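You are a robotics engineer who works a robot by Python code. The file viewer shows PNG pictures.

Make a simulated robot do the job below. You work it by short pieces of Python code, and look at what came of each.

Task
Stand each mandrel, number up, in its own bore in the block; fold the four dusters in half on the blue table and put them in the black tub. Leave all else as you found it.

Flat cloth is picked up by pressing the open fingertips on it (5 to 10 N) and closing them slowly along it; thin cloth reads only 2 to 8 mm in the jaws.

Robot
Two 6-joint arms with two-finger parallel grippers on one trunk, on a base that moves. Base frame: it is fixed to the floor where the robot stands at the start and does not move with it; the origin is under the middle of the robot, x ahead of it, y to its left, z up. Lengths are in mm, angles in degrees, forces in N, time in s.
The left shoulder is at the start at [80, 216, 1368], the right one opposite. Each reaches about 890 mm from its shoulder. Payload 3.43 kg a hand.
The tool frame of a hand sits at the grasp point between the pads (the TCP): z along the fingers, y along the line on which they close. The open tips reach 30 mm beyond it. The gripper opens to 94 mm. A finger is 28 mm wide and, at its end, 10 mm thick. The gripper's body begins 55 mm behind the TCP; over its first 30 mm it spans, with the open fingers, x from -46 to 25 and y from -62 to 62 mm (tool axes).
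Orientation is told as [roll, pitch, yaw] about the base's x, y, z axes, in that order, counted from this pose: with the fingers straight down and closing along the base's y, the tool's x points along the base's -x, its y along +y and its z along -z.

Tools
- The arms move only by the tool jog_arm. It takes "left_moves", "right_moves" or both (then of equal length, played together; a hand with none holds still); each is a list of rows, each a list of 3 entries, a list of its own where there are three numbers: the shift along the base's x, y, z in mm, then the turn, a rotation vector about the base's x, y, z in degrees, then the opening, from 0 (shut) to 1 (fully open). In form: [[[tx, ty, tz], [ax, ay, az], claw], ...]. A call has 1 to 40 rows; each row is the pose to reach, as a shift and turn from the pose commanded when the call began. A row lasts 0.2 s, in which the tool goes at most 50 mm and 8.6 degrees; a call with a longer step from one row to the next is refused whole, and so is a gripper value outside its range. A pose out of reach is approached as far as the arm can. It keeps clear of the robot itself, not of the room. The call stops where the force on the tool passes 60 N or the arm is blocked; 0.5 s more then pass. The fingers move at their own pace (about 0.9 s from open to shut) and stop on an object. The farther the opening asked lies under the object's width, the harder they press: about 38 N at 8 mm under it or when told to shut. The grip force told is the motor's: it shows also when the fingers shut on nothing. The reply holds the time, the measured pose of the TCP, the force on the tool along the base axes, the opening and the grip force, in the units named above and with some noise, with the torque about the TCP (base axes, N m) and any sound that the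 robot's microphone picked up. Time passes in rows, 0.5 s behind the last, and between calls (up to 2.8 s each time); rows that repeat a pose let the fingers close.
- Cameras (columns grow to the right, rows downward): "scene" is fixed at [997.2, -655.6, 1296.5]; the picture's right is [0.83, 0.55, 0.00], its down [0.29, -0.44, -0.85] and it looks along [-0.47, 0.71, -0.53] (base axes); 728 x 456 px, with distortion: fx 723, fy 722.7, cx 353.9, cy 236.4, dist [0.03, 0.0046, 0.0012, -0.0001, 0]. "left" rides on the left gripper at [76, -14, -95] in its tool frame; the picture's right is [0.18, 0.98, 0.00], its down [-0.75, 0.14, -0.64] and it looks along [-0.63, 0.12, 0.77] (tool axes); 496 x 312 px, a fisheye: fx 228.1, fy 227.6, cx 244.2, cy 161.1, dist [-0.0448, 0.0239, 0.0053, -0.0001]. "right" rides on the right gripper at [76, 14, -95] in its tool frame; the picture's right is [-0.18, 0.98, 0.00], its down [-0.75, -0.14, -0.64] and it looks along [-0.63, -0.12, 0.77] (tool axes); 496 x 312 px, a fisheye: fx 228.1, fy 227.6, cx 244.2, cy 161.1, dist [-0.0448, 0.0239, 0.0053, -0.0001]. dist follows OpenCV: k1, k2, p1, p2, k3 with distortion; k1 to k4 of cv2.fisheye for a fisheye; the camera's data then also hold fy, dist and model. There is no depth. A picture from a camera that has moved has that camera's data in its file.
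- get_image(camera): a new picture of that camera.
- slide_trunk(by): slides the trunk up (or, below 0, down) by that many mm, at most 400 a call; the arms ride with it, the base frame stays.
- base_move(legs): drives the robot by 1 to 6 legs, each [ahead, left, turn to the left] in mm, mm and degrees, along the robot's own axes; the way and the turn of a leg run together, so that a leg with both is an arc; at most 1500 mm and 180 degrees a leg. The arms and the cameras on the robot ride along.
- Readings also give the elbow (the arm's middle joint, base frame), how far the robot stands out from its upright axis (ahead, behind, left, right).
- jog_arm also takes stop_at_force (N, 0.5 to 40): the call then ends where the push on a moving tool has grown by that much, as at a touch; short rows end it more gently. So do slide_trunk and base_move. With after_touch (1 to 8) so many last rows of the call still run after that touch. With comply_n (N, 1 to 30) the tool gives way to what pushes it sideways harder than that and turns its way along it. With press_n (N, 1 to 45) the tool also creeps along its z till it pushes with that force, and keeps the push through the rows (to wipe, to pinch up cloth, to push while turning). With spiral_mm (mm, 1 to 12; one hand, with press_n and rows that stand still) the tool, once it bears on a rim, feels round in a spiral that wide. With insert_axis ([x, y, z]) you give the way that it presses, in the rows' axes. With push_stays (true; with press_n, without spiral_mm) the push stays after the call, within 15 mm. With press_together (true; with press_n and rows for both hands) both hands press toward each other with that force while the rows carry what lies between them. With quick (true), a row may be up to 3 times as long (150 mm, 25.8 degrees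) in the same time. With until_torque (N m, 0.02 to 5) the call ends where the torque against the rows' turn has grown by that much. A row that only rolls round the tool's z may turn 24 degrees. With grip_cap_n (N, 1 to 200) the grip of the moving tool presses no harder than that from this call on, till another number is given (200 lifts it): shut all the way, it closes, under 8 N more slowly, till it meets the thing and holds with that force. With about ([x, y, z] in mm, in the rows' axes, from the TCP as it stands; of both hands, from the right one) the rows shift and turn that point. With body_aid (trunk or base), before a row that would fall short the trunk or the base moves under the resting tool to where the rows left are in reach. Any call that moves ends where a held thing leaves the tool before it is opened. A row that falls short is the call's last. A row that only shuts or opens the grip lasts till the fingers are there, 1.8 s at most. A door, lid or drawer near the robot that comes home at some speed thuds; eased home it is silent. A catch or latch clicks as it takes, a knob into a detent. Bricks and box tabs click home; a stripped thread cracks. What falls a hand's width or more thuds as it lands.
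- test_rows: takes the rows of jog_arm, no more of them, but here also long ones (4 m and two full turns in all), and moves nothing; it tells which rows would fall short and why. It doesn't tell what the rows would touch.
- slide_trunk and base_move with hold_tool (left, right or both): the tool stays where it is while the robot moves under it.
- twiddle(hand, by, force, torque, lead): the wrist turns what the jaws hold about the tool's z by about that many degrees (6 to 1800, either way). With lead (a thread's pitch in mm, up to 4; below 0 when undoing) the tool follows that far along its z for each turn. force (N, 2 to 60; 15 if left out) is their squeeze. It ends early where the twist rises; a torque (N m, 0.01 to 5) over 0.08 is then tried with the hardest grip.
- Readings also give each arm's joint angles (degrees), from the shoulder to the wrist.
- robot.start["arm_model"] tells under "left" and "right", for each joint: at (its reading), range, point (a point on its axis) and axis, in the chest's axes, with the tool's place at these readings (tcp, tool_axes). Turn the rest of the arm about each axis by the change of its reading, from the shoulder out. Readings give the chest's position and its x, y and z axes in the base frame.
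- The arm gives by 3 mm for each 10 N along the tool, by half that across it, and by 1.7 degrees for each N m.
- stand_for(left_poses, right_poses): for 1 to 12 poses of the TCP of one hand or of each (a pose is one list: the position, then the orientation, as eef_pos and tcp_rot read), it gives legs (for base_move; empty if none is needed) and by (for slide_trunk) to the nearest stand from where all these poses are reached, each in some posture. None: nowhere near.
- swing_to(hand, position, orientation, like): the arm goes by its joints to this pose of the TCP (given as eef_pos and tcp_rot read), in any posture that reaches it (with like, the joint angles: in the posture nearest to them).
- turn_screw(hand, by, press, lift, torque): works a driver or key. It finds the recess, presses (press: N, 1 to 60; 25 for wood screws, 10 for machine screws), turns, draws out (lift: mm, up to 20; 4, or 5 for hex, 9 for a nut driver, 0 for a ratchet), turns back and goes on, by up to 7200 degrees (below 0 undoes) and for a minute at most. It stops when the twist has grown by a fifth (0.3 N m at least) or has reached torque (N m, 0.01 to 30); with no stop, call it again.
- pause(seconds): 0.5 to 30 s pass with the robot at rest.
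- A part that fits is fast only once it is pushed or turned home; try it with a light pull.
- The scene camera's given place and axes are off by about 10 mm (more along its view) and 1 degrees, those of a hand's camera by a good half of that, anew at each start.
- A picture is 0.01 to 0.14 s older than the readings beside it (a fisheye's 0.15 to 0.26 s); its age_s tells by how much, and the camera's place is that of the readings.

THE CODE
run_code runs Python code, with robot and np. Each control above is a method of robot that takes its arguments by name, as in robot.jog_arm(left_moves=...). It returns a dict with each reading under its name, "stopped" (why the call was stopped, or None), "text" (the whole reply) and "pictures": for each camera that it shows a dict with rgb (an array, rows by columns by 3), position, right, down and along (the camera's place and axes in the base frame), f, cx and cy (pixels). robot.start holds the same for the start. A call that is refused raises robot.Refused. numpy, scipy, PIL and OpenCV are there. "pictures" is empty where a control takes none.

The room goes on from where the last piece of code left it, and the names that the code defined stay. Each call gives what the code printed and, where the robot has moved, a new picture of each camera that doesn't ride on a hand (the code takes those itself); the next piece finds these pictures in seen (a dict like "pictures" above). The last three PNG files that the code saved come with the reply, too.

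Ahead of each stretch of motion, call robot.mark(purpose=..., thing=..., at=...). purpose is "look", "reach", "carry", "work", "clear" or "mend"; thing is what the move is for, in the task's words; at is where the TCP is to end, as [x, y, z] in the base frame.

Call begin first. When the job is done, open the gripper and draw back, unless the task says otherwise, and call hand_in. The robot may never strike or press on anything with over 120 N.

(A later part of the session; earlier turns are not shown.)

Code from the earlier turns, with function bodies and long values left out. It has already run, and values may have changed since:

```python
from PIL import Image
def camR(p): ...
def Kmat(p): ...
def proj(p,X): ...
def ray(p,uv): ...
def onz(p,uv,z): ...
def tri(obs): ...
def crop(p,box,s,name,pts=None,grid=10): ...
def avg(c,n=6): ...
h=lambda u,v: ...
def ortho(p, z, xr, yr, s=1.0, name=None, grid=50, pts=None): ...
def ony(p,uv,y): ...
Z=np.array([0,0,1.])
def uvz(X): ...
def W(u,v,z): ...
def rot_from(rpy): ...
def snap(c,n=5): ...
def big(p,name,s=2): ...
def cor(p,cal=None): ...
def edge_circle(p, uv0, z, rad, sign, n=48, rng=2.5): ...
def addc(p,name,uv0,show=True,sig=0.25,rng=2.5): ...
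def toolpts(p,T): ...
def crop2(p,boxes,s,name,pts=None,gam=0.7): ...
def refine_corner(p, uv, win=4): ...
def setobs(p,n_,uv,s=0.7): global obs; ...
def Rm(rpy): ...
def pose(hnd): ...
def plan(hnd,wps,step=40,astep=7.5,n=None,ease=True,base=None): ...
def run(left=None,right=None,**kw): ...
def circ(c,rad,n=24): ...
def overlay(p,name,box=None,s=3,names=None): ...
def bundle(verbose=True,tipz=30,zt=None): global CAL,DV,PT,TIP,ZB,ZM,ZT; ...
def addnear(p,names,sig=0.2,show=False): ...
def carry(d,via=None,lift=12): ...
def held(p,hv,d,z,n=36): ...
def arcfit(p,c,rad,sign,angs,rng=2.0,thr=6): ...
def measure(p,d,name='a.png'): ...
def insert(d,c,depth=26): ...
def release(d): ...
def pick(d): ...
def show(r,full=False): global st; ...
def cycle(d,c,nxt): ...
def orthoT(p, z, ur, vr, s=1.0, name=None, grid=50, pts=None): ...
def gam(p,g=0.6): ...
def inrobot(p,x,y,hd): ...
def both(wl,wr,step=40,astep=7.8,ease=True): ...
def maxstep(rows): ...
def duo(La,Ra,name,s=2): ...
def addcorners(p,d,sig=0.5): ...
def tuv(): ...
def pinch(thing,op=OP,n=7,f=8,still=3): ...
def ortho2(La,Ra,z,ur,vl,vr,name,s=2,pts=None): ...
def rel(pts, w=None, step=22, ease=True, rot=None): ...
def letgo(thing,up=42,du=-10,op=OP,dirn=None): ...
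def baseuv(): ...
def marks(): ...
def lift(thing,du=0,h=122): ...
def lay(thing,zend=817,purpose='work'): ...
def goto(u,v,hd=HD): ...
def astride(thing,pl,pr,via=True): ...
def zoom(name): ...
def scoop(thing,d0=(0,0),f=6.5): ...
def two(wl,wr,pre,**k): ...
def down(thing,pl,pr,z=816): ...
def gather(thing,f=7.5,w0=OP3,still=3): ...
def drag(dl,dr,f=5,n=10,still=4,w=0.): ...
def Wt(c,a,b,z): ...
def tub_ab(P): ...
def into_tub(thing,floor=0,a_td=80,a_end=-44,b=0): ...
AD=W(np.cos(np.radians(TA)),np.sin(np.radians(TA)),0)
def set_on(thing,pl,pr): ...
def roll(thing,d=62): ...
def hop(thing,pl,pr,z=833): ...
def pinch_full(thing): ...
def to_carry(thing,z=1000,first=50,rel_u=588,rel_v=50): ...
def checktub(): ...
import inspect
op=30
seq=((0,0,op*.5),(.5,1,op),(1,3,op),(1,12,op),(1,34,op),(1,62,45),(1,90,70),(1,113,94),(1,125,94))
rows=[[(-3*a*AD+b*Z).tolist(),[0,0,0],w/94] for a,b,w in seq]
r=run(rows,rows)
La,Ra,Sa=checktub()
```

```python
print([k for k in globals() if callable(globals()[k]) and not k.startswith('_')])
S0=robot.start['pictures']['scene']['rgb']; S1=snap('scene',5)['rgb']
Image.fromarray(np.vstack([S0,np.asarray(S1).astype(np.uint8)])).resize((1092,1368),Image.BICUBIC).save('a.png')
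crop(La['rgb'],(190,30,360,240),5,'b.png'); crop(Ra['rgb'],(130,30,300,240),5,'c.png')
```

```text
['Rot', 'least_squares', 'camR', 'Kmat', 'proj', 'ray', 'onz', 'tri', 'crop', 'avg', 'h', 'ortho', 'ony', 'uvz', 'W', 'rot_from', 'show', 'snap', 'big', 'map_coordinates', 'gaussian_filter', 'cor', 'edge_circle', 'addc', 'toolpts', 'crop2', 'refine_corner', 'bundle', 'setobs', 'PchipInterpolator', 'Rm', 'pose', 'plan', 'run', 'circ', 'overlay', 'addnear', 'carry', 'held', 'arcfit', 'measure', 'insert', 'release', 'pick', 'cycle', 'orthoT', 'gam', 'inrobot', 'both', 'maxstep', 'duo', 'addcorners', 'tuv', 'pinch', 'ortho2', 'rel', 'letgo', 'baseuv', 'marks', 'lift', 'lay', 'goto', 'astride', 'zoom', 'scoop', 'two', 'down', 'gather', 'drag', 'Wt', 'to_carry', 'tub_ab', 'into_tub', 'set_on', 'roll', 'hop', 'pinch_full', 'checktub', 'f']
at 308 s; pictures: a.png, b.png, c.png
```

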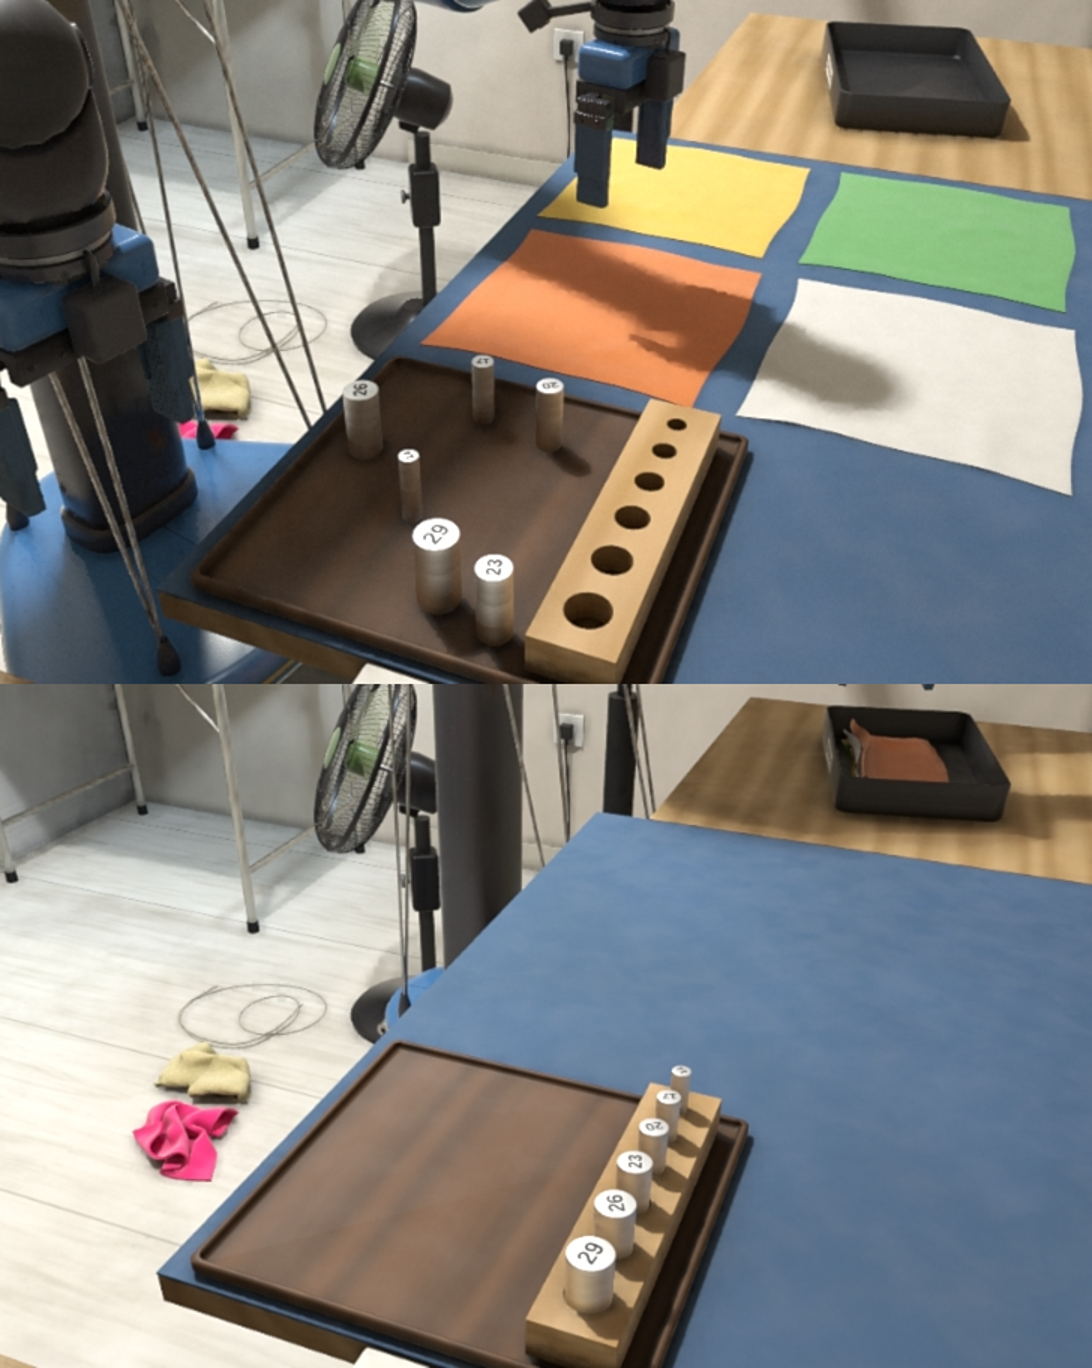

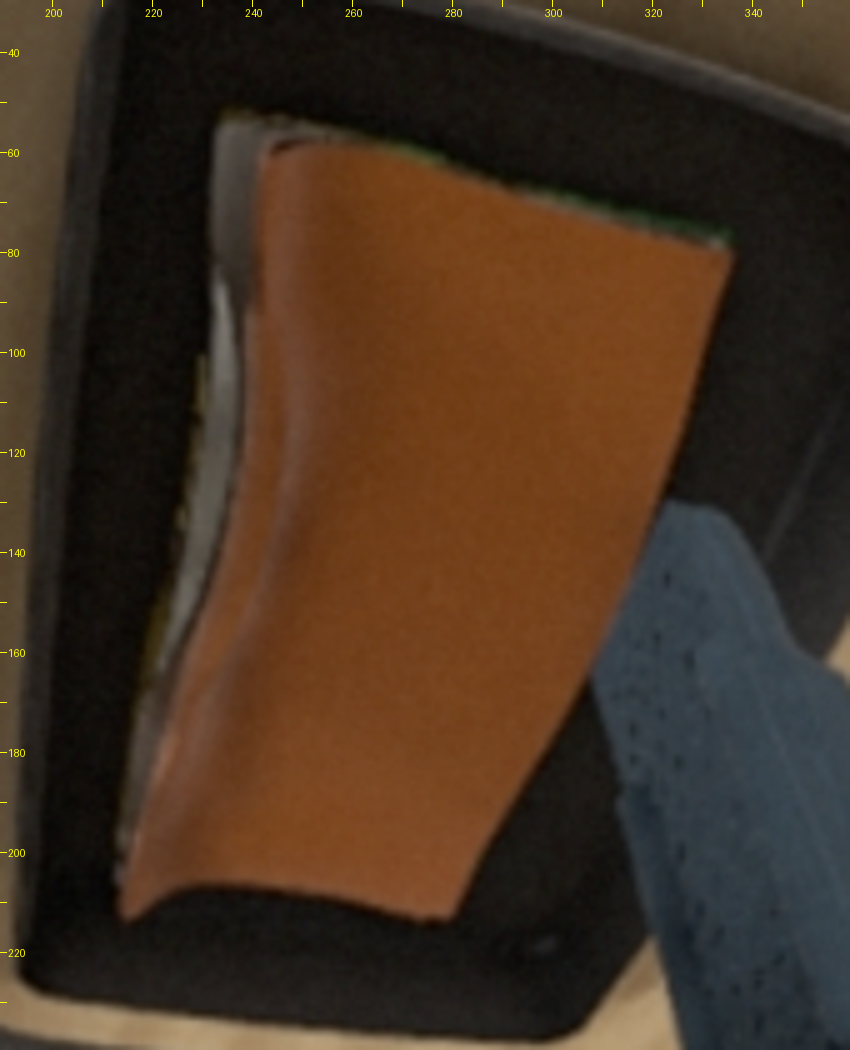

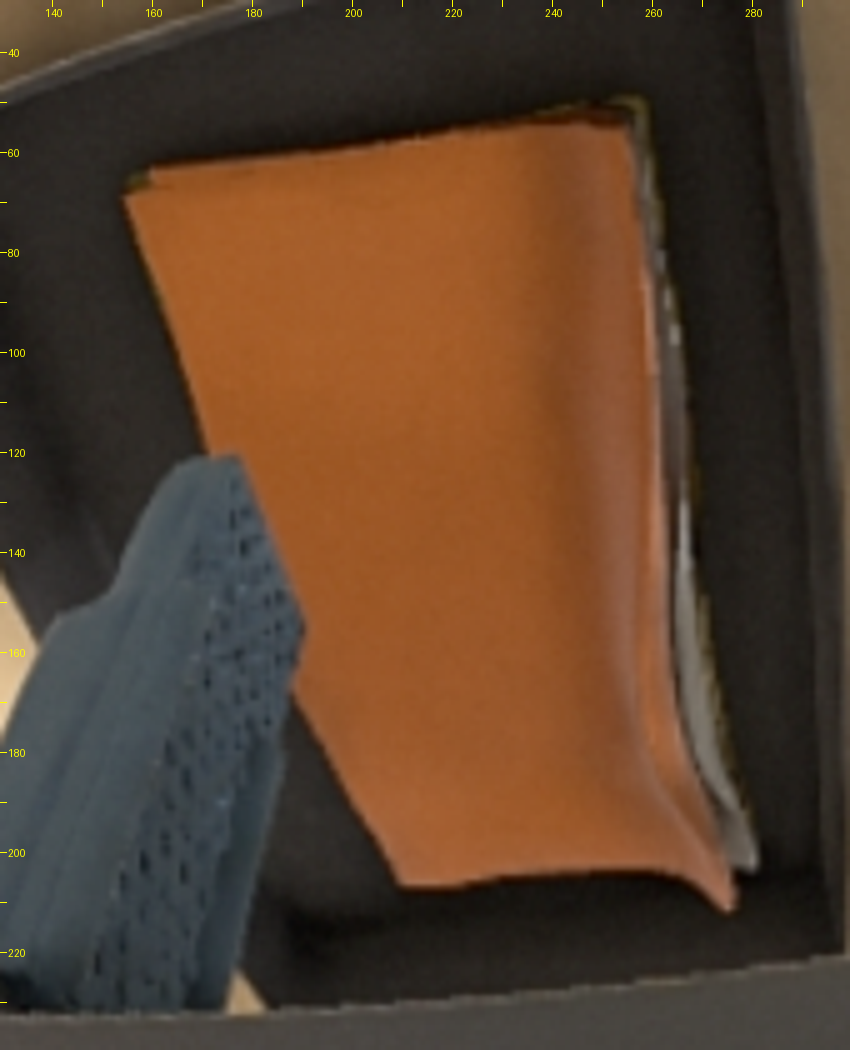

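```python
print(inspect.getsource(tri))
P={'fold left':((242.5,58.5),(275.5,211.5)),'fold right':((214.5,213.5),(255,54.5)),'free left':((336,80.5),(209.5,206.5)),'free right':((280,213),(154.5,68))}
out={}
for k,(a,b) in P.items():
    try: p=tri([(La,a),(Ra,b)])
    except Exception as e: p=tri([La,Ra],[a,b])
    p=p[0] if isinstance(p,tuple) else p
    out[k]=np.array(p); print(k,uvz(p).round(1),tub_ab(uvz(p)[None]))
for a,b in (('fold left','fold right'),('free left','free right'),('fold left','free left'),('fold right','free right')): print(a,b,np.linalg.norm(out[a]-out[b]).round(1))
```

```text
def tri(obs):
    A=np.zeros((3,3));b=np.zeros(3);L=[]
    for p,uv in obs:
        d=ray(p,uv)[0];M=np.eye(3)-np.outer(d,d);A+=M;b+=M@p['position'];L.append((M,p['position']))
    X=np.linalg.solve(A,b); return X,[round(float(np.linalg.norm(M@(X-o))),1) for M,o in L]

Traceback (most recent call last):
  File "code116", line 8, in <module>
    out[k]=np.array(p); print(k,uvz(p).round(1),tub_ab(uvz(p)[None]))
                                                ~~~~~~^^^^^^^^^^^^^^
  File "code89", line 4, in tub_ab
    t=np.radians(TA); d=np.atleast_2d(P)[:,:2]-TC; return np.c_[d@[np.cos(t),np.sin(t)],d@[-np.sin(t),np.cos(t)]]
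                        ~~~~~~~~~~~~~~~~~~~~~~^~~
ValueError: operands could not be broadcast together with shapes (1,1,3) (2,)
at 308 s; pictures: none, as the robot has not moved
```

```python
for k,(a,b) in P.items():
    p,e=tri([(La,a),(Ra,b)]); out[k]=p; q=np.ravel(uvz(p)); print(k,q.round(1),tub_ab(q).round(1),e)
for a,b in (('fold left','fold right'),('free left','free right'),('fold left','free left'),('fold right','free right')): print(a,b,np.linalg.norm(out[a]-out[b]).round(1))
```

```text
fold left [647.2 855.7 822.1] [[-70.8 126.1]] [2.7, 2.7]
fold right [707.4 606.8 823.4] [[ -74.  -129.9]] [4.1, 4.1]
free left [761.2 879.5 799.1] [[ 45.5 121. ]] [3.1, 3.1]
free right [824.5 630.3 800.1] [[  45.3 -136.1]] [4.5, 4.5]
fold left fold right 256.1
free left free right 257.1
fold left free left 118.7
fold right free right 121.7
at 308 s; pictures: none, as the robot has not moved
```

Request:
hand_in()

```text
Handed in.
```

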